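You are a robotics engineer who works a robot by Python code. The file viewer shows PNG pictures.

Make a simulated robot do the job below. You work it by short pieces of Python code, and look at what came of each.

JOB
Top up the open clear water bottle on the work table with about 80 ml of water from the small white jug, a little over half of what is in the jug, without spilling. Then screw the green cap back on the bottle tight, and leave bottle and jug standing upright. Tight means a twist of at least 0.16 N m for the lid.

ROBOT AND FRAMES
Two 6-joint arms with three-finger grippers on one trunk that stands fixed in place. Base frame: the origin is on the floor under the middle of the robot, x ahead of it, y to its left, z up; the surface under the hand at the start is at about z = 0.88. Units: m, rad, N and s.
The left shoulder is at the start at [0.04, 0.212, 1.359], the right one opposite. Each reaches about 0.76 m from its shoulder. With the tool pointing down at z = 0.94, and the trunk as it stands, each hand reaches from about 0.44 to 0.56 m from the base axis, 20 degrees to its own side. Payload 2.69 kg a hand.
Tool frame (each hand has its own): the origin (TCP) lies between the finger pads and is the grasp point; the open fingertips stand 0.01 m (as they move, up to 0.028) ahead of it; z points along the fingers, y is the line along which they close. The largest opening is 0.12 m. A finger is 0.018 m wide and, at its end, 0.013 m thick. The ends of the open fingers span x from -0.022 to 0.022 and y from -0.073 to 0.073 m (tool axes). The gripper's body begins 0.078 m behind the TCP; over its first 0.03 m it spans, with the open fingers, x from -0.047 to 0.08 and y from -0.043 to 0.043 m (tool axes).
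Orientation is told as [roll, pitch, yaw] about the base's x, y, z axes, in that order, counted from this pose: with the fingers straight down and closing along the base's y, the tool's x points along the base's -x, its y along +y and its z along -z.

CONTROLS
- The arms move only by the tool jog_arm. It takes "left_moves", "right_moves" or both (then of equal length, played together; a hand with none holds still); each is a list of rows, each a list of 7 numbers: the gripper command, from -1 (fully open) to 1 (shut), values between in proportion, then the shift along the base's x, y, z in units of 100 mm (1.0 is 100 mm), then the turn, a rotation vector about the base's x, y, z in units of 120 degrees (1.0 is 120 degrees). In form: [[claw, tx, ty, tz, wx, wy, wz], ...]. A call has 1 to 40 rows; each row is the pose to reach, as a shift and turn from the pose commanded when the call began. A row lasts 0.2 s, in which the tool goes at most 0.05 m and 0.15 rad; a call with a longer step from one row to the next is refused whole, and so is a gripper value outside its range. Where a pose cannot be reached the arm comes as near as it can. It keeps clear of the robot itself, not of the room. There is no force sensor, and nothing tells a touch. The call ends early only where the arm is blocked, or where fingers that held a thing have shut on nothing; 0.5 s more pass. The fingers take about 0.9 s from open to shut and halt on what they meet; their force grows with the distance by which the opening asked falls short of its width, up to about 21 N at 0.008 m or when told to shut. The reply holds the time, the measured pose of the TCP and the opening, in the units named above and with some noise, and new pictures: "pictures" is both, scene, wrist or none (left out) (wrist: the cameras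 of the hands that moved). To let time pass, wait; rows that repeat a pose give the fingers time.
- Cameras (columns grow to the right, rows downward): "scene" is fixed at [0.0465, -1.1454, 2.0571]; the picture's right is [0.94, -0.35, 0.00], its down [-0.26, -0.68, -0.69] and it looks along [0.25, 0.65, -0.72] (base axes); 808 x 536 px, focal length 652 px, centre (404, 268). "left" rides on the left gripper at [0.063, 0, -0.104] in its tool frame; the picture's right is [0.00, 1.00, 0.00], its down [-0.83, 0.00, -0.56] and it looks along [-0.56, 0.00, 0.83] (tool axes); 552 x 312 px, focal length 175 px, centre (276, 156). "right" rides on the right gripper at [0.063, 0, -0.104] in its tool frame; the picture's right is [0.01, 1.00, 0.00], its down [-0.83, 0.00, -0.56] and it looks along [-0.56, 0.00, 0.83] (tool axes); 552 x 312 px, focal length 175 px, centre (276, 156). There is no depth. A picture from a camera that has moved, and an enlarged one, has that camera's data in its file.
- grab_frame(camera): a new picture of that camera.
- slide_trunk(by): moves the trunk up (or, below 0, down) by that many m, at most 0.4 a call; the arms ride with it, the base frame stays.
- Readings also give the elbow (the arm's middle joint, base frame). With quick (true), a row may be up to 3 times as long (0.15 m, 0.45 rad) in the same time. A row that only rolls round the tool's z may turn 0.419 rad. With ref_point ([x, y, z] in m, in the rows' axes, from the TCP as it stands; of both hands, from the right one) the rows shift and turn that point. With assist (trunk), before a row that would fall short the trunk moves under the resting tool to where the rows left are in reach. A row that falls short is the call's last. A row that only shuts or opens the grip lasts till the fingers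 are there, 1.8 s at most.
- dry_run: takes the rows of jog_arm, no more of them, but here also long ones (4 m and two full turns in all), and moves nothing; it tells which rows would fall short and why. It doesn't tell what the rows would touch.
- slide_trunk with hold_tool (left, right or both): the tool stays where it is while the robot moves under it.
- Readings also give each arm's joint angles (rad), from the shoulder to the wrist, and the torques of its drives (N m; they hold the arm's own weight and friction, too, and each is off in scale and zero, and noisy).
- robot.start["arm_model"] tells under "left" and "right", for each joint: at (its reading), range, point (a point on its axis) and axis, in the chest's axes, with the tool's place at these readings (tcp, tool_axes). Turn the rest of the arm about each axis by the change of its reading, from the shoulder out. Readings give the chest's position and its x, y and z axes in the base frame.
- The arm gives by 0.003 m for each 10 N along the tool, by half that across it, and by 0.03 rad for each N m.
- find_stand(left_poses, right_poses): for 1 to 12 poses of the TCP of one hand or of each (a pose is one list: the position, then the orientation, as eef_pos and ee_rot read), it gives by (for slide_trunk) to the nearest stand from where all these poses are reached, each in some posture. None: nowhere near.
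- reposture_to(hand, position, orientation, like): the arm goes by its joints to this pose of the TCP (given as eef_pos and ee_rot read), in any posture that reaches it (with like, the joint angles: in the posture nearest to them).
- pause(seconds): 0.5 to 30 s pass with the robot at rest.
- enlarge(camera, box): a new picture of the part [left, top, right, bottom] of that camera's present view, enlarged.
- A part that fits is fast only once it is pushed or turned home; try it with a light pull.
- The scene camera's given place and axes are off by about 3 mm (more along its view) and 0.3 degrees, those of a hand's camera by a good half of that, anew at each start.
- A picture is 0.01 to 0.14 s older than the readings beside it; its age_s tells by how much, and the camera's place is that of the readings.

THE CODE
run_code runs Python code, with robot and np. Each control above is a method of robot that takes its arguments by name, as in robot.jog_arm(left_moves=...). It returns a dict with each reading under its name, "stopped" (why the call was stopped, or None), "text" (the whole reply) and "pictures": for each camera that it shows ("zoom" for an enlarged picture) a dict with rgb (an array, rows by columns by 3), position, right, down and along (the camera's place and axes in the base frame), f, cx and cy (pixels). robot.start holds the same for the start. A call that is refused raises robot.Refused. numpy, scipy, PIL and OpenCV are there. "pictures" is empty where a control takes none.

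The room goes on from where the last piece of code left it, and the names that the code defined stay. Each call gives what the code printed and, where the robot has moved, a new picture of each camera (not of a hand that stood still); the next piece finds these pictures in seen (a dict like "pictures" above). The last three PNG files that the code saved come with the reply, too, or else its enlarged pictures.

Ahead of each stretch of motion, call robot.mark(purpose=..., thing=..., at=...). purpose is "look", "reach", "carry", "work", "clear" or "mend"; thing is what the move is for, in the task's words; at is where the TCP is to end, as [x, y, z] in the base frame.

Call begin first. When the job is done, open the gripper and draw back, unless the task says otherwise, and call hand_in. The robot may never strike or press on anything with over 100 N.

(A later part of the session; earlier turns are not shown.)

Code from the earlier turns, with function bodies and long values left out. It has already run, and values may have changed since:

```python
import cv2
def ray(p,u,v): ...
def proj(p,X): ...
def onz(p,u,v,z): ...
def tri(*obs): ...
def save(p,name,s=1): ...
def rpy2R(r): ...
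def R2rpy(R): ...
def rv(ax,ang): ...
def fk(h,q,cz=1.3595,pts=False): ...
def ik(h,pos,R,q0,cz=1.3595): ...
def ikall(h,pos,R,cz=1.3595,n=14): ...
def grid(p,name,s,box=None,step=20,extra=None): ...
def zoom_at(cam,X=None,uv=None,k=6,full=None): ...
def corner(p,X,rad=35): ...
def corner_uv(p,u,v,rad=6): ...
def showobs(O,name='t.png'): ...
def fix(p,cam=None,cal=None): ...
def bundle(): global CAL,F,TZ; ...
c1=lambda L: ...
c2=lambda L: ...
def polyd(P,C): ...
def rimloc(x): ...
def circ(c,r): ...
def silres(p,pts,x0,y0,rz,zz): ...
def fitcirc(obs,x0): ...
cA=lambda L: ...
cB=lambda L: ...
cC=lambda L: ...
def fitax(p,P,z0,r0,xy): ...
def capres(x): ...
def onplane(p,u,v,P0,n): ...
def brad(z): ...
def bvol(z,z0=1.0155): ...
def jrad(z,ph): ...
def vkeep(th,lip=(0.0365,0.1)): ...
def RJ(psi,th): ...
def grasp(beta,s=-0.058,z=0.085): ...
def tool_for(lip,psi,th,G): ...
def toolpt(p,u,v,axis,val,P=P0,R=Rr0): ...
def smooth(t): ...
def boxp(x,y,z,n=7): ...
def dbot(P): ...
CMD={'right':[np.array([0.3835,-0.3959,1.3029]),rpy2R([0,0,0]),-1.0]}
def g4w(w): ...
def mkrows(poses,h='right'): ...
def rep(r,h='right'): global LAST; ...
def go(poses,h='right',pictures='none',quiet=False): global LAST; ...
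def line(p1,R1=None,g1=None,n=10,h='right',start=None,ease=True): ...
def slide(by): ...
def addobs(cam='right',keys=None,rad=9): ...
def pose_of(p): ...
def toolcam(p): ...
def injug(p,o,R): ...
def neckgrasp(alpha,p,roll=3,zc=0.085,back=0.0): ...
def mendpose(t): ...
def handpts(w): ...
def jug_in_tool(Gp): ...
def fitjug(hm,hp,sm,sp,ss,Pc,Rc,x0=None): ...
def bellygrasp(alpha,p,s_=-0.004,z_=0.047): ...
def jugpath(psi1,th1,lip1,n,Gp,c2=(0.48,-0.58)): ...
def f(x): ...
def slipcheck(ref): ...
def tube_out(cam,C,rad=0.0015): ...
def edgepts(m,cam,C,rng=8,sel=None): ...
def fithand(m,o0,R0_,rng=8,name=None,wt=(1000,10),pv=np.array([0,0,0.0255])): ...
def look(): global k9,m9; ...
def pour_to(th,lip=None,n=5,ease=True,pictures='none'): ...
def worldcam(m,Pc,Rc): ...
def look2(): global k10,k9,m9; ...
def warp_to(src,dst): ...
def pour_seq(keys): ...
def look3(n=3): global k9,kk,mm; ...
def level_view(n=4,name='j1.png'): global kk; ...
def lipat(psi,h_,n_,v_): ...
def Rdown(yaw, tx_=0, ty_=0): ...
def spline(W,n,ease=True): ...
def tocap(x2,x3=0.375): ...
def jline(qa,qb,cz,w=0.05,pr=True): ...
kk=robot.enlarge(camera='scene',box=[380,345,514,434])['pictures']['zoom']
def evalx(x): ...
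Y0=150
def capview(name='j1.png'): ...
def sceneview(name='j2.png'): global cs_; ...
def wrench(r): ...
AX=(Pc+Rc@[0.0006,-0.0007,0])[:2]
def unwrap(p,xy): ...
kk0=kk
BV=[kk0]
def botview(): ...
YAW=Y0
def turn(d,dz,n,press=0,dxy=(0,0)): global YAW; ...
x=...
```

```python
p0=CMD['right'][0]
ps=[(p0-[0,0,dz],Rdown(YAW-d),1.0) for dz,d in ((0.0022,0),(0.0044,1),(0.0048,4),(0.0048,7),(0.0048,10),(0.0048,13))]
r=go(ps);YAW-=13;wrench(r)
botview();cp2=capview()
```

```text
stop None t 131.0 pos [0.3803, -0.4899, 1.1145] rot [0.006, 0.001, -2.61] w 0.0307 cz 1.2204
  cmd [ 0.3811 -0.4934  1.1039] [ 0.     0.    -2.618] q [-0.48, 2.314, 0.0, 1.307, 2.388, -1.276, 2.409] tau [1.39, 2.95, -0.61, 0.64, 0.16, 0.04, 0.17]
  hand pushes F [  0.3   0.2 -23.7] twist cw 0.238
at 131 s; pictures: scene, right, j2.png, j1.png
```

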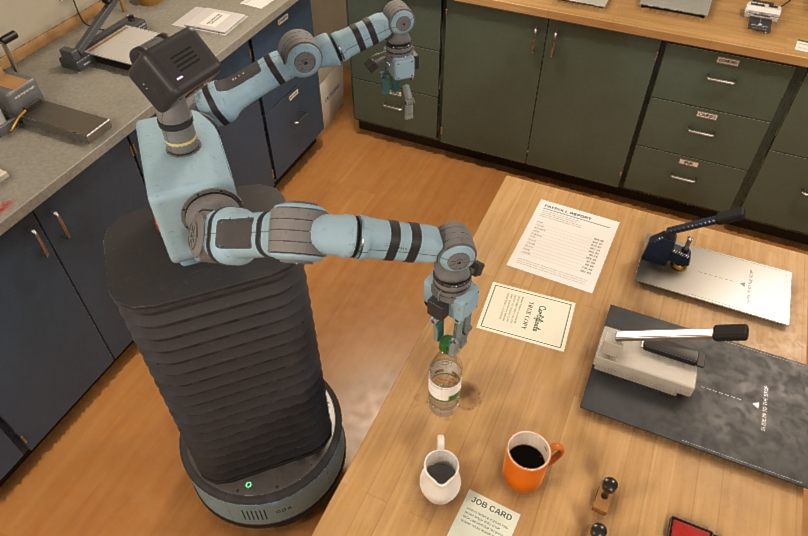

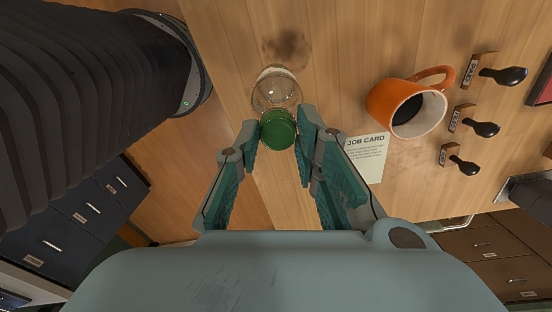

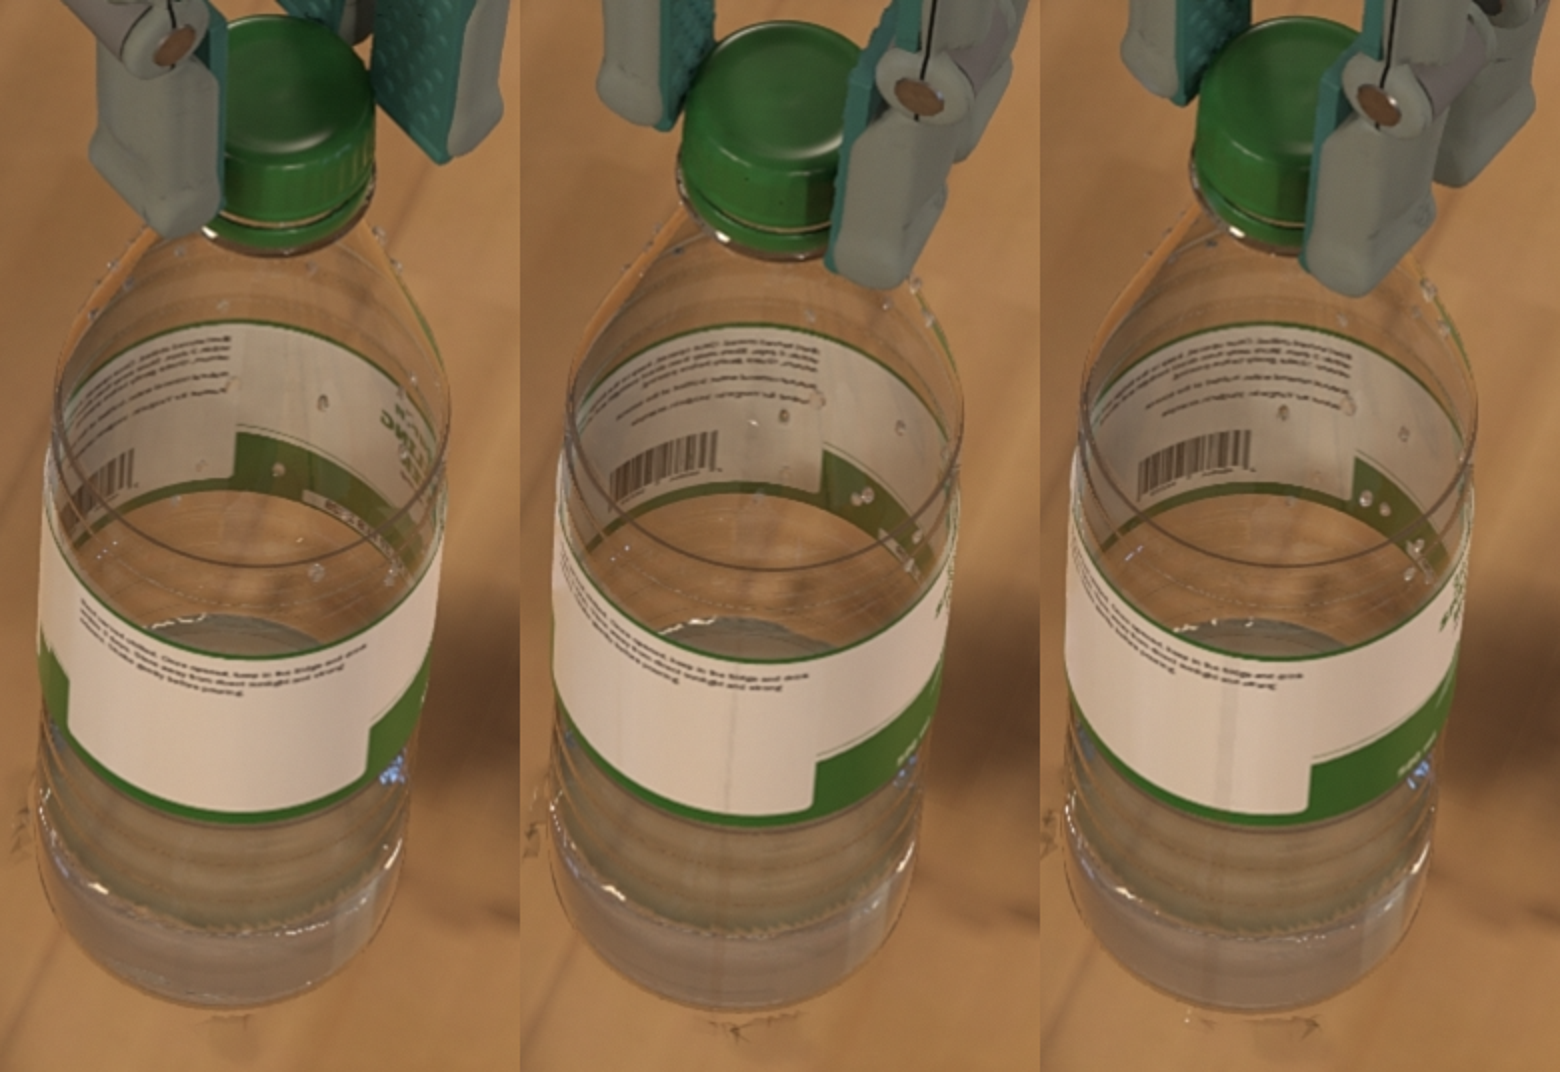

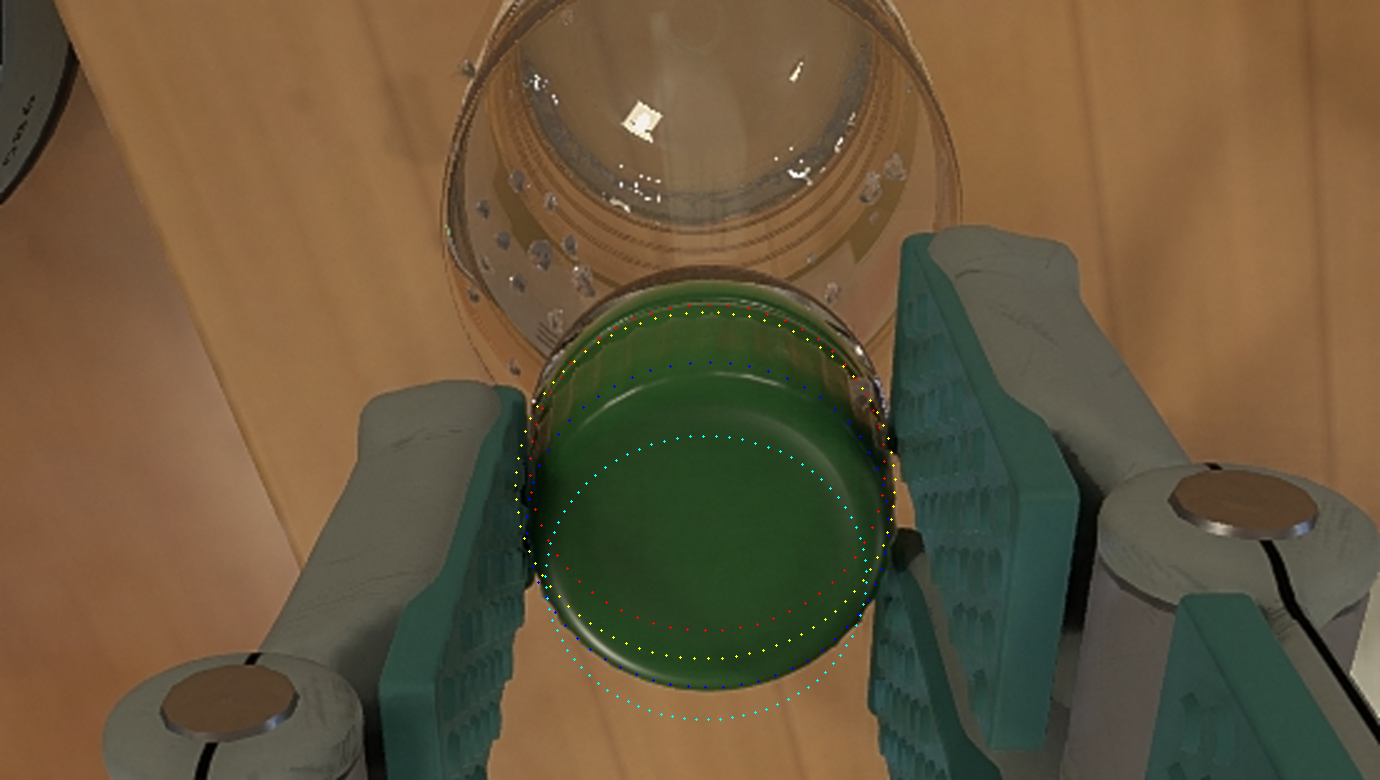

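```python
T=[];Yv=[]
for i in range(5):
    r=robot.pause(seconds=0.5);T.append(r['right_joint torques'][6]);Yv.append(r['right_ee_rot'][2])
print(T,np.mean(T)+0.067,np.mean(Yv)-np.radians(YAW));wrench(r)
```

```text
[0.01, -0.01, -0.03, -0.04, -0.05] 0.043000000000000003 0.0013938779914939303
  hand pushes F [  0.2   0.1 -24.1] twist cw 0.016
at 134 s; pictures: scene
```

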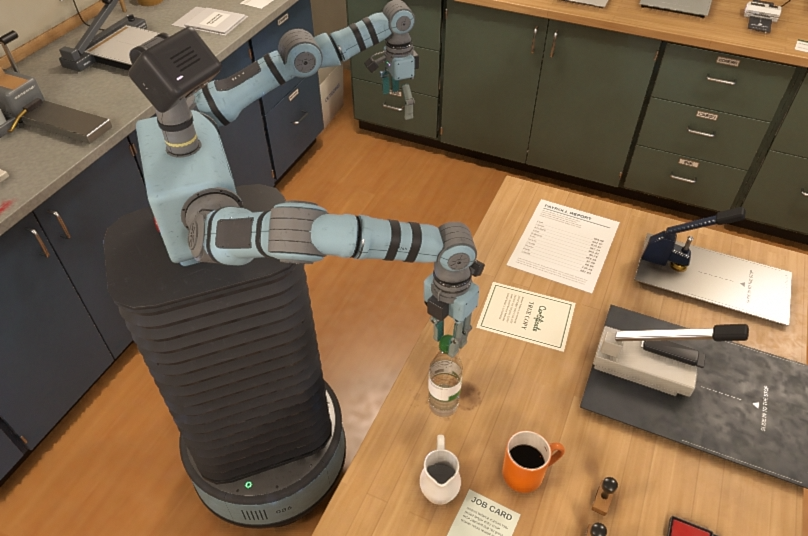

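```python
cpa=robot.enlarge(camera='right',box=[216,55,346,130])['pictures']['zoom']
p0=CMD['right'][0]
ps=[(p0-[0,0,0.0012],Rdown(YAW-d),1.0) for d in (1.5,4,6.5,9,12)]
r=go(ps);YAW-=12;wrench(r);print(r['right_ee_rot'][2]-np.radians(YAW))
botview();cp2=capview()
cpb=robot.enlarge(camera='right',box=[216,55,346,130])['pictures']['zoom']
save(np.hstack([np.array(cpa['rgb'])[:,140:390],np.array(cpb['rgb'])[:,140:390]]),'j3.png',3)
```

```text
stop None t 135.4 pos [0.379, -0.4908, 1.1141] rot [0.007, 0.001, -2.816] w 0.0307 cz 1.2204
  cmd [ 0.3811 -0.4934  1.1027] [ 0.      0.     -2.8274] q [-0.476, 2.313, 0.0, 1.312, 2.386, -1.274, 2.618] tau [1.23, 3.06, -0.39, 0.21, -0.06, 0.11, 0.2]
  hand pushes F [  0.4  -1.  -23.6] twist cw 0.268
0.011433388230813968
at 136 s; pictures: scene, right, j2.png, j1.png, j3.png
```

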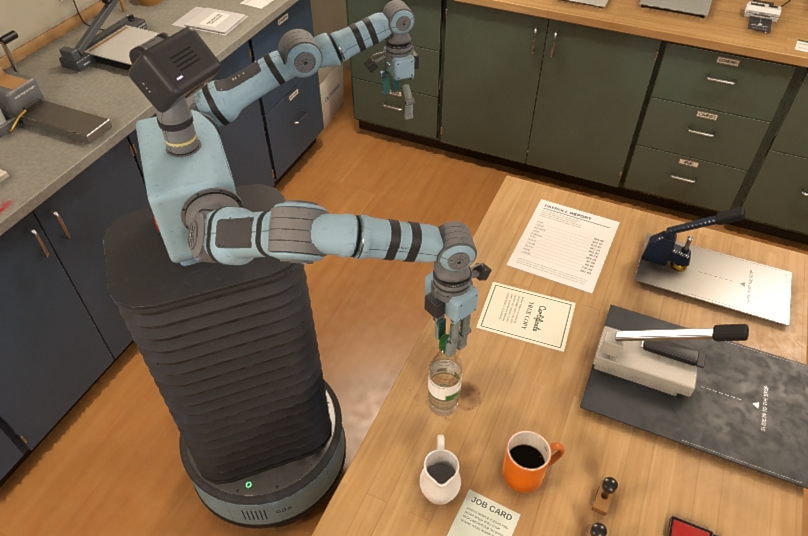

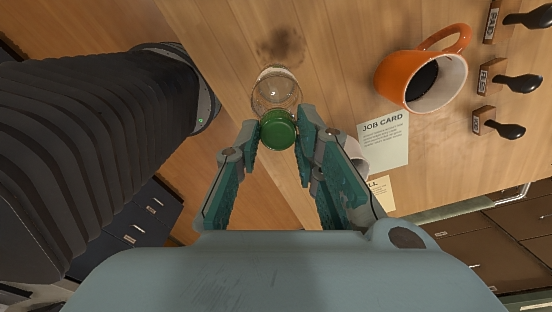

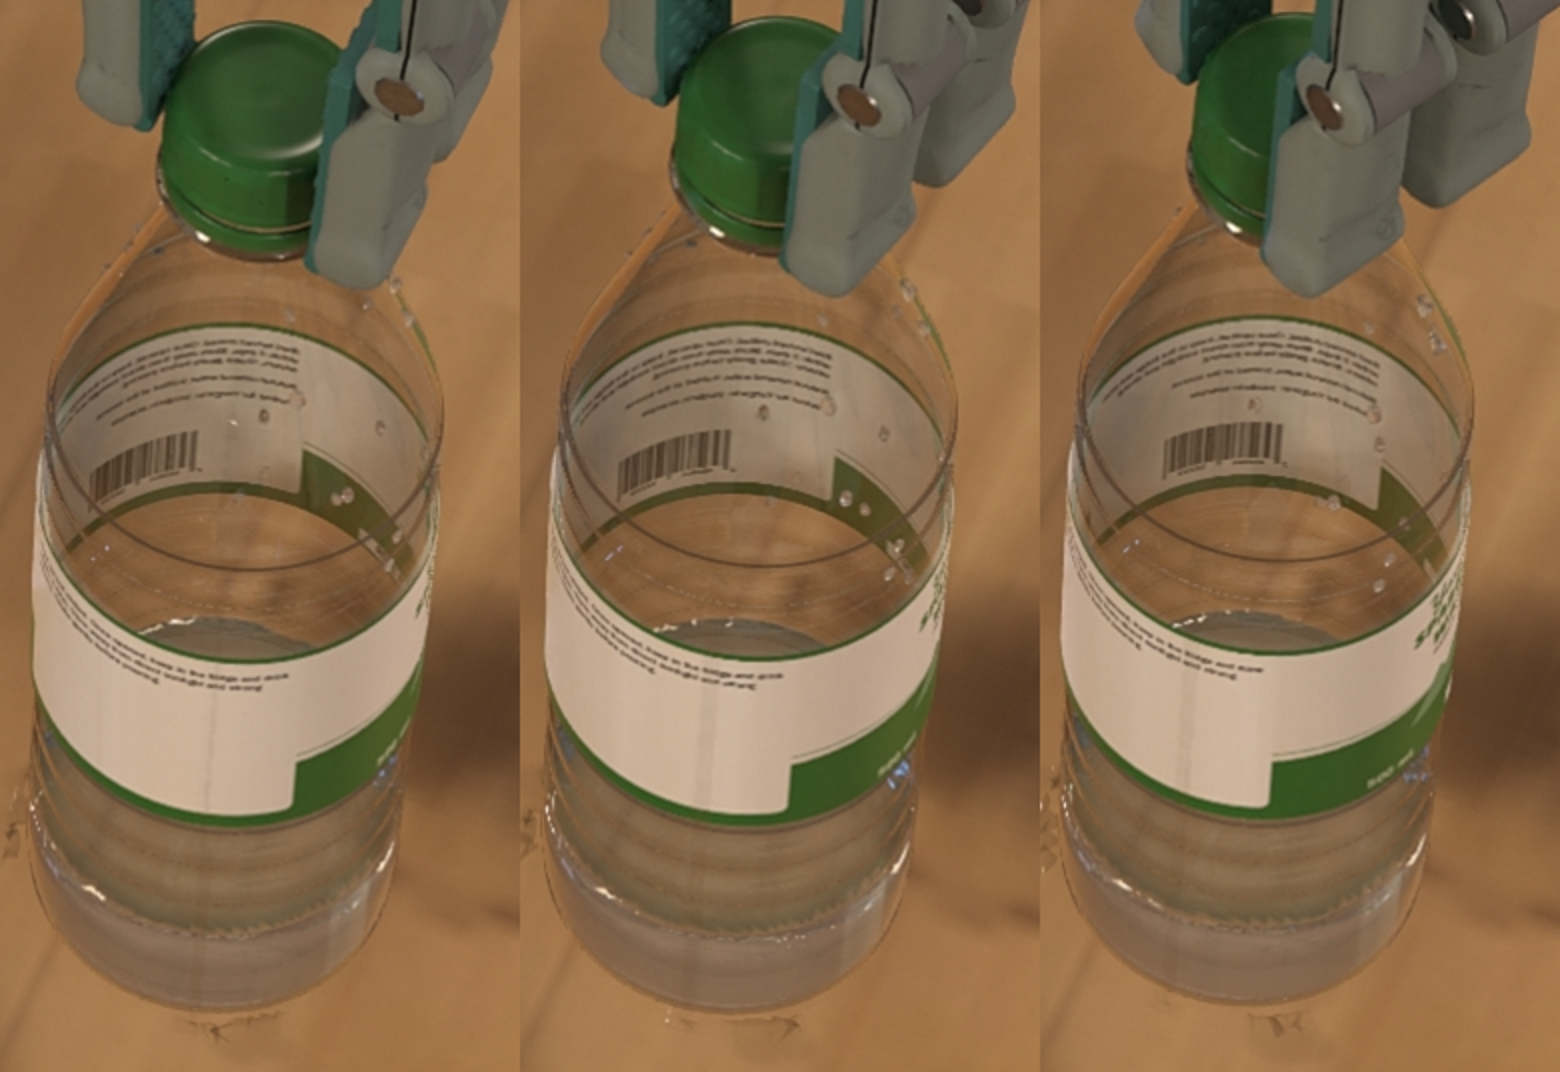

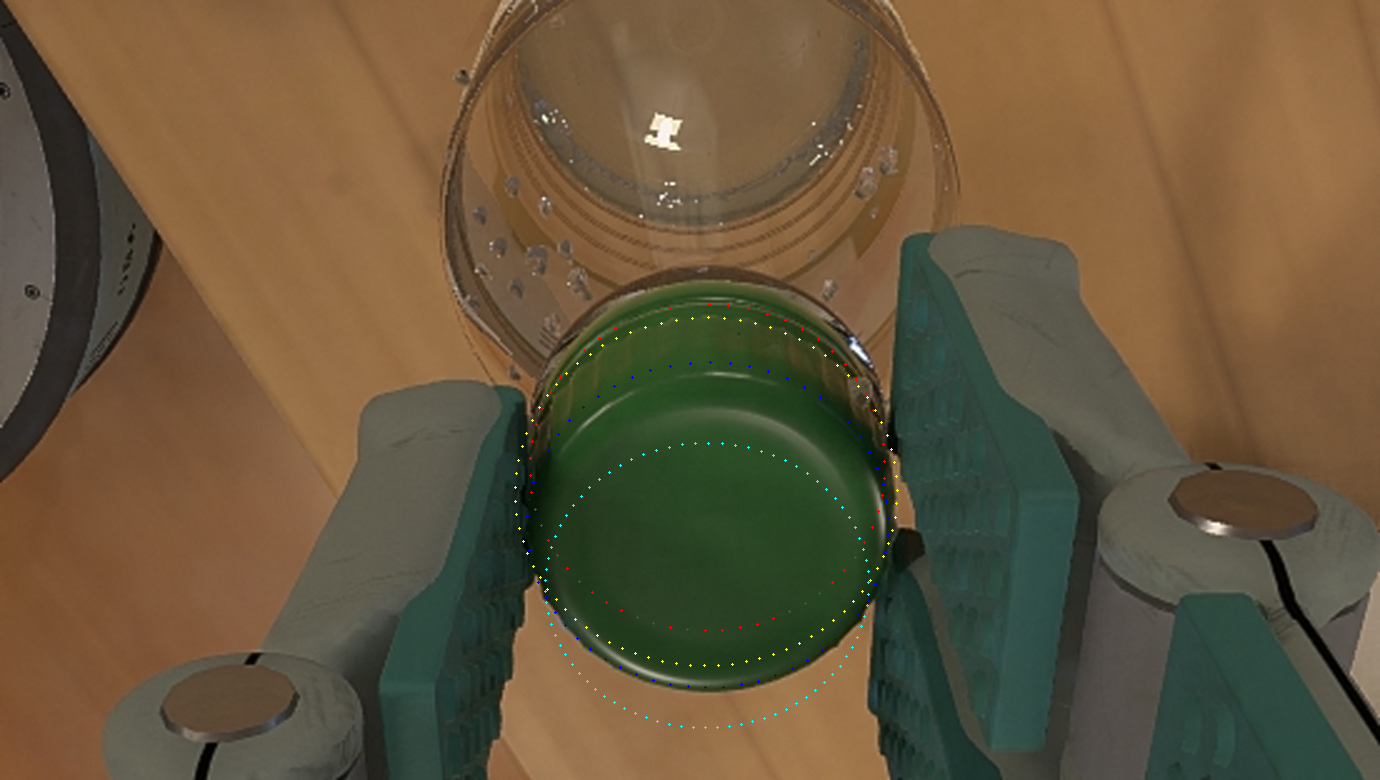

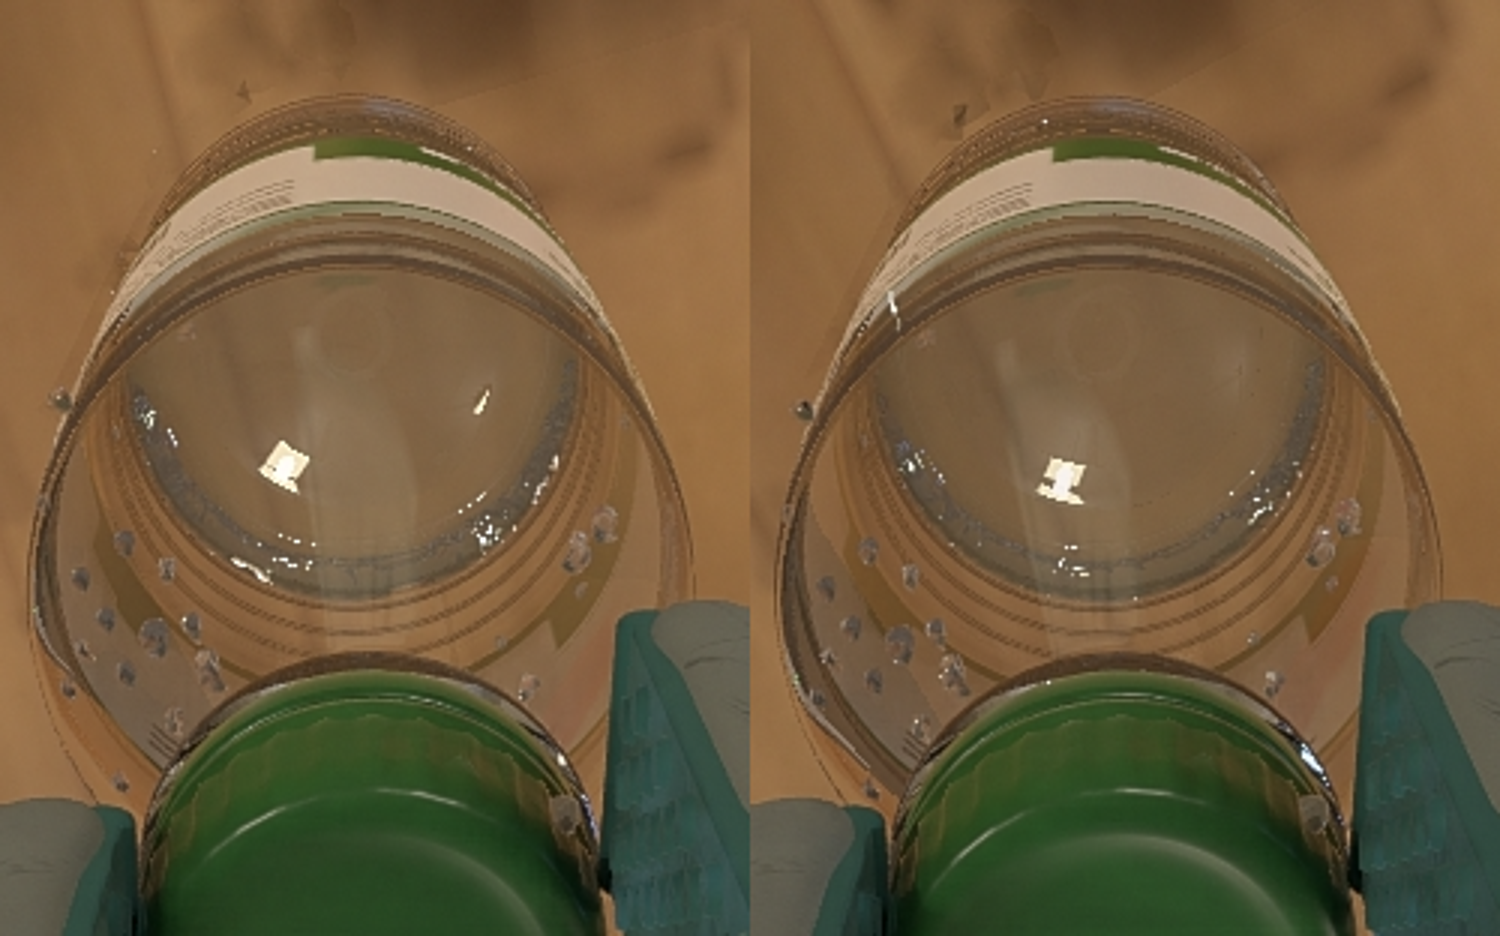

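```python
robot.mark(purpose='work',thing='green cap',at=[0.3800,-0.4915,1.120])
r=go(line([0.3800,-0.4915,1.1205],n=5));wrench(r)
botview()
cpc=robot.enlarge(camera='right',box=[216,55,346,130])['pictures']['zoom']
save(np.hstack([np.array(cpb['rgb'])[:,140:390],np.array(cpc['rgb'])[:,140:390]]),'j3.png',3)
```

```text
stop None t 137.5 pos [0.3805, -0.491, 1.1201] rot [0.003, -0.003, -2.824] w 0.0307 cz 1.2196
  cmd [ 0.38   -0.4915  1.1205] [ 0.      0.     -2.8274] q [-0.459, 2.32, 0.0, 1.312, 2.389, -1.297, 2.628] tau [10.36, 8.87, -0.5, -3.46, -0.05, -0.07, -0.03]
  hand pushes F [-0.4 -0.3  1.1] twist cw 0.037
at 138 s; pictures: scene, right, left, j2.png, j3.png
```

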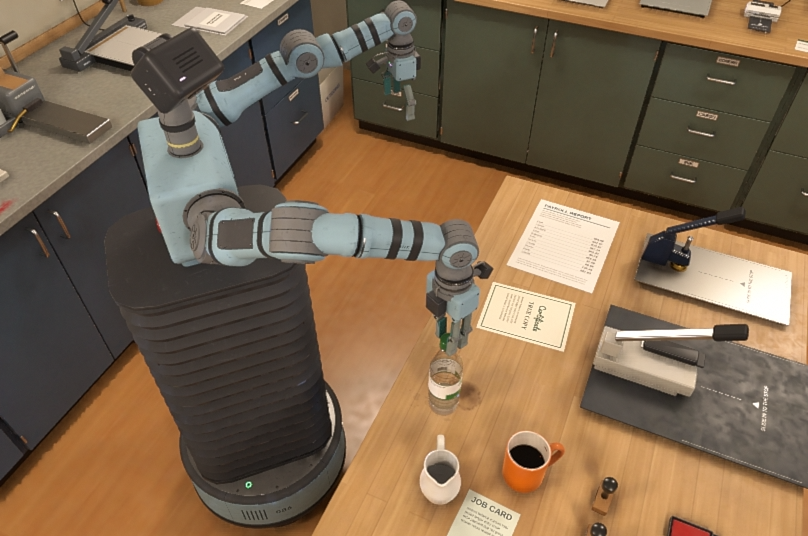

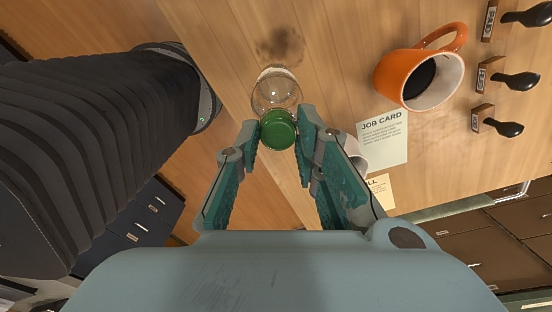

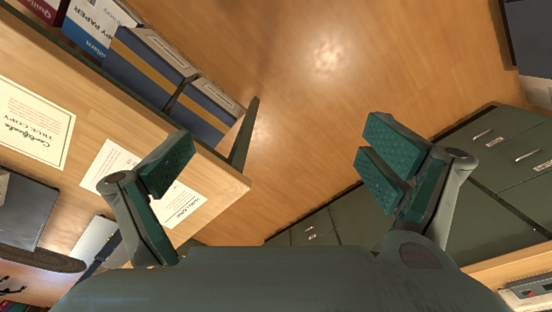

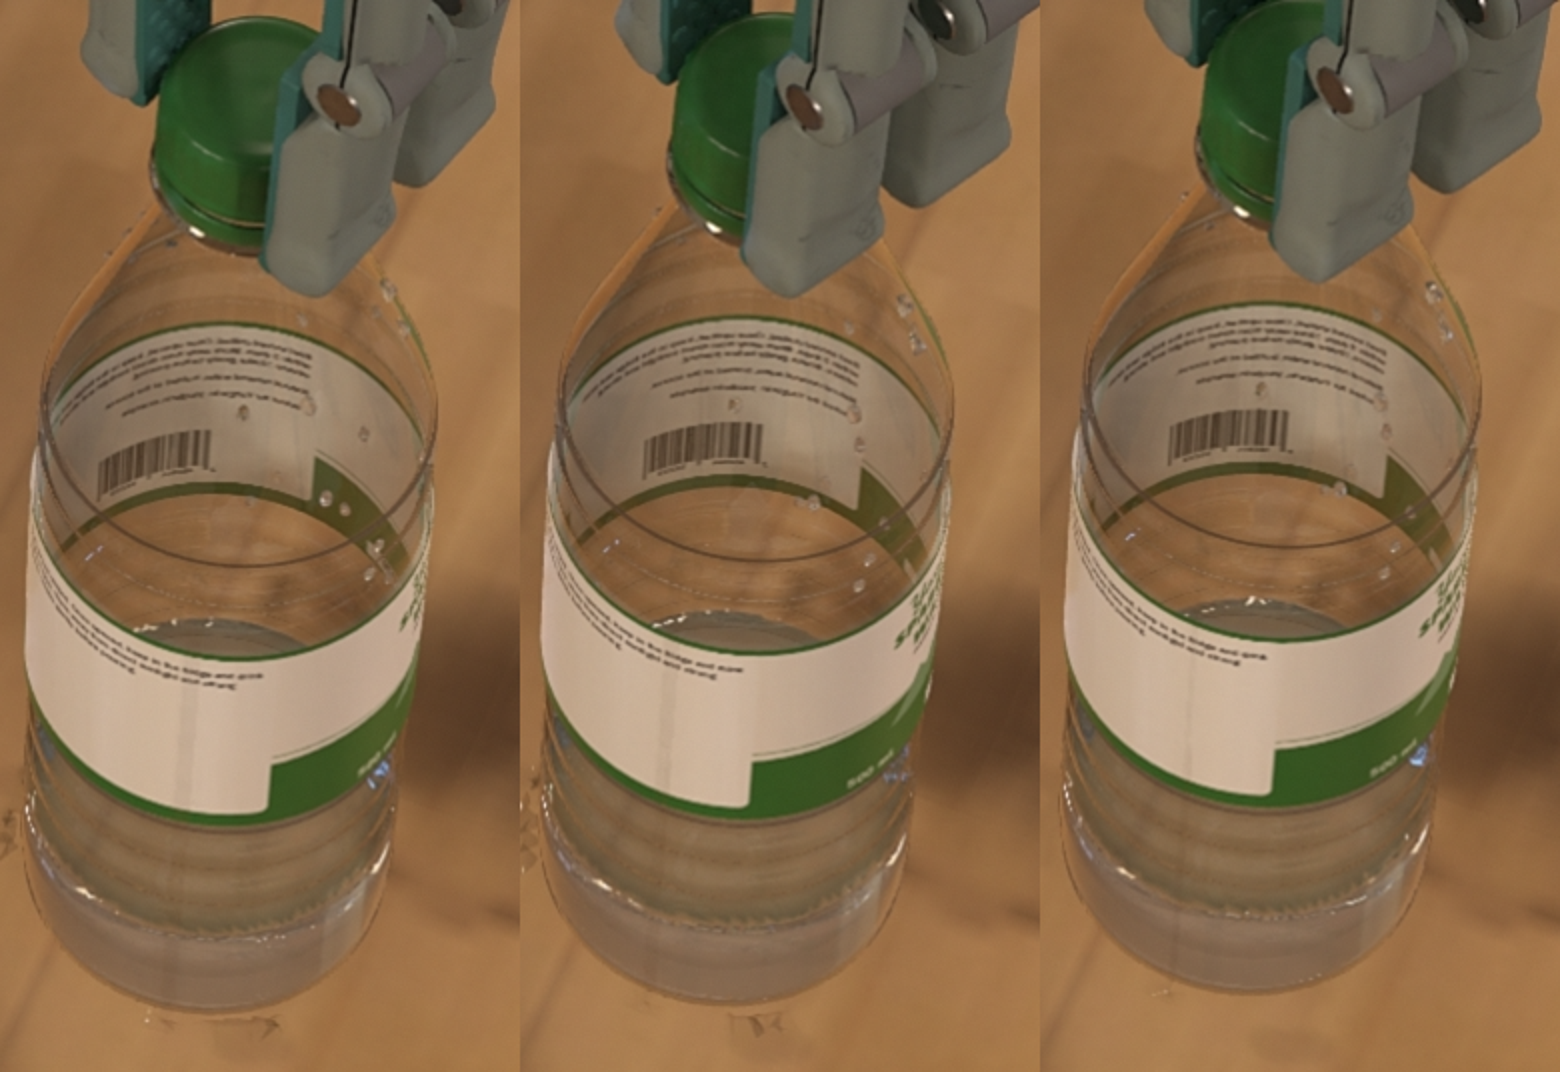

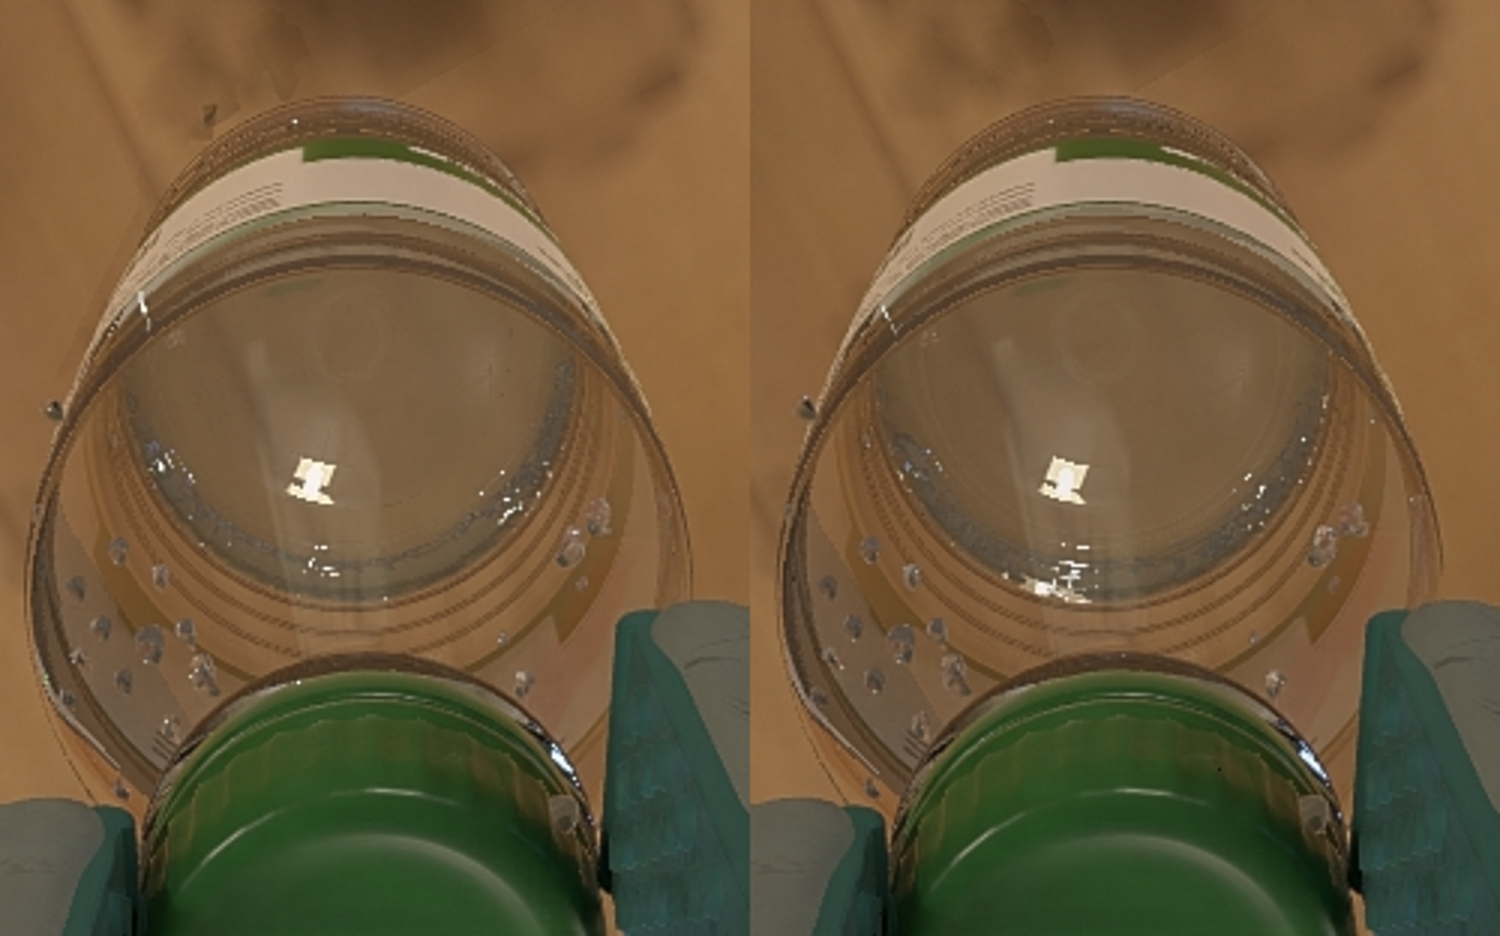

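```python
Pd=np.array([0.3800,-0.4915,1.1142]);Rd=CMD['right'][1];Pe=np.array([0.372,-0.465,1.235])
up=line(Pe,Rd,-1.0,7,start=(Pd,Rd,g4w(0.07)))
tx=robot.dry_run(right_moves=mkrows(line(Pd,n=3)+up))['text'];print(tx);assert 'every row' in tx
robot.mark(purpose='carry',thing='water bottle',at=Pd.tolist())
r=go(line(Pd,n=3));wrench(r)
robot.mark(purpose='clear',thing='green cap',at=Pe.tolist())
r=go([(Pd,Rd,g4w(0.07))]+up)
f1=robot.enlarge(camera='scene',box=[330,320,630,520])['pictures']['zoom'];save(f1,'j1.png',1.7)
f2=robot.enlarge(camera='scene',box=[372,330,522,430])['pictures']['zoom'];save(f2,'j2.png',1.7)
```

```text
every row is in reach
stop None t 138.8 pos [0.381, -0.4911, 1.1151] rot [0.003, -0.003, -2.824] w 0.0307 cz 1.2196
  cmd [ 0.38   -0.4915  1.1142] [ 0.      0.     -2.8274] q [-0.461, 2.313, 0.0, 1.326, 2.379, -1.281, 2.637] tau [9.35, 8.1, -0.45, -3.59, -0.06, -0.11, -0.1]
  hand pushes F [-0.5 -0.5 -0.3] twist cw -0.029
stop None t 141.3 pos [0.3713, -0.4654, 1.2361] rot [-0.006, 0.0, -2.823] w 0.1195 cz 1.2196
  cmd [ 0.372 -0.465  1.235] [ 0.      0.     -2.8274] q [-0.347, 2.494, 0.0, 1.126, 2.543, -1.59, 2.562] tau [9.08, 7.68, -0.42, -4.0, -0.01, -0.1, -0.08]
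at 141 s; pictures: scene, right, j1.png, j2.png
```

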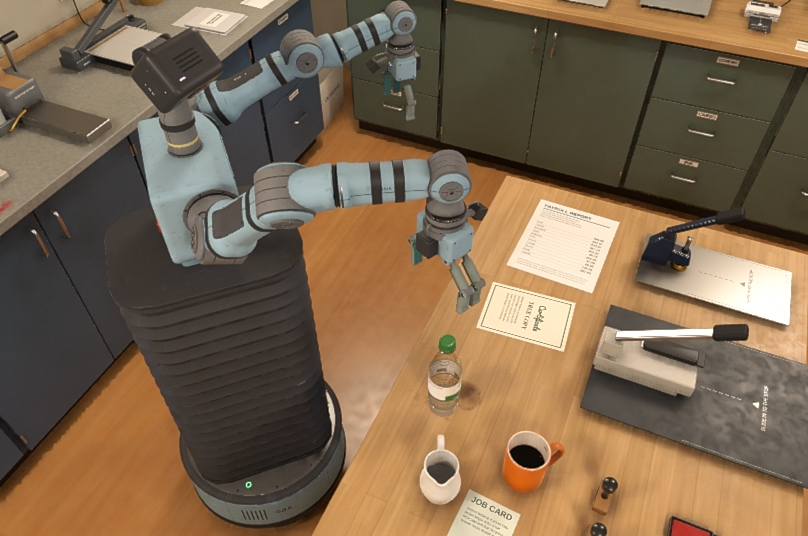

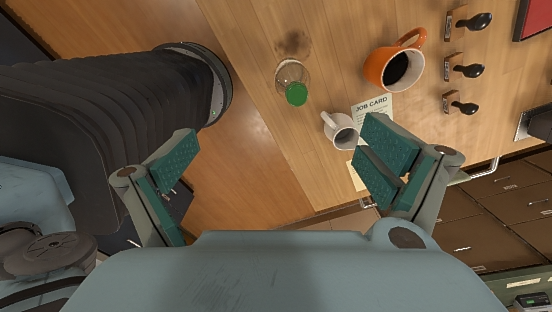

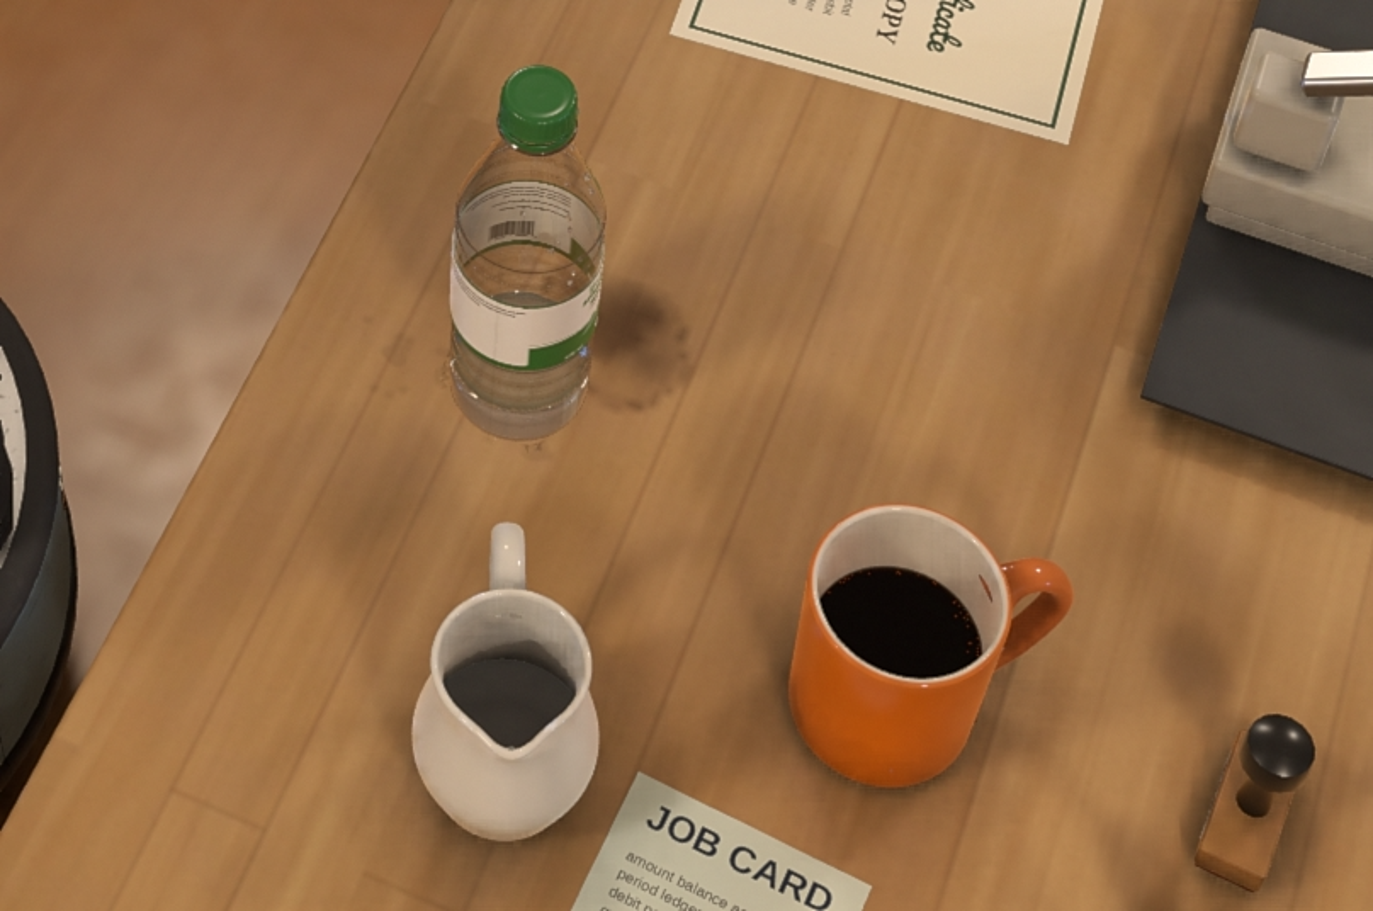

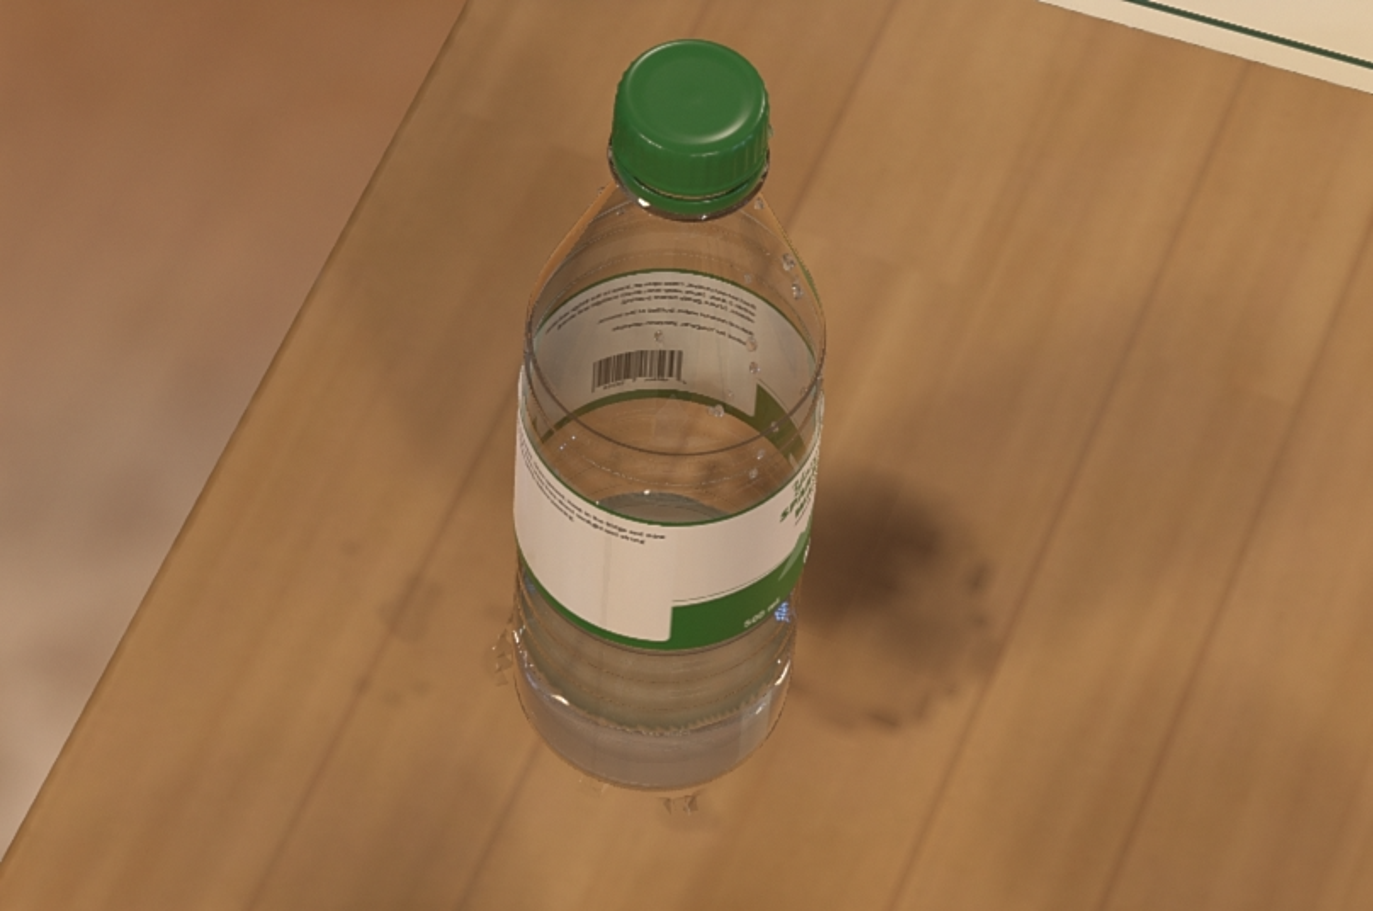

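Request:
hand_in()

```text
Handed in.
```

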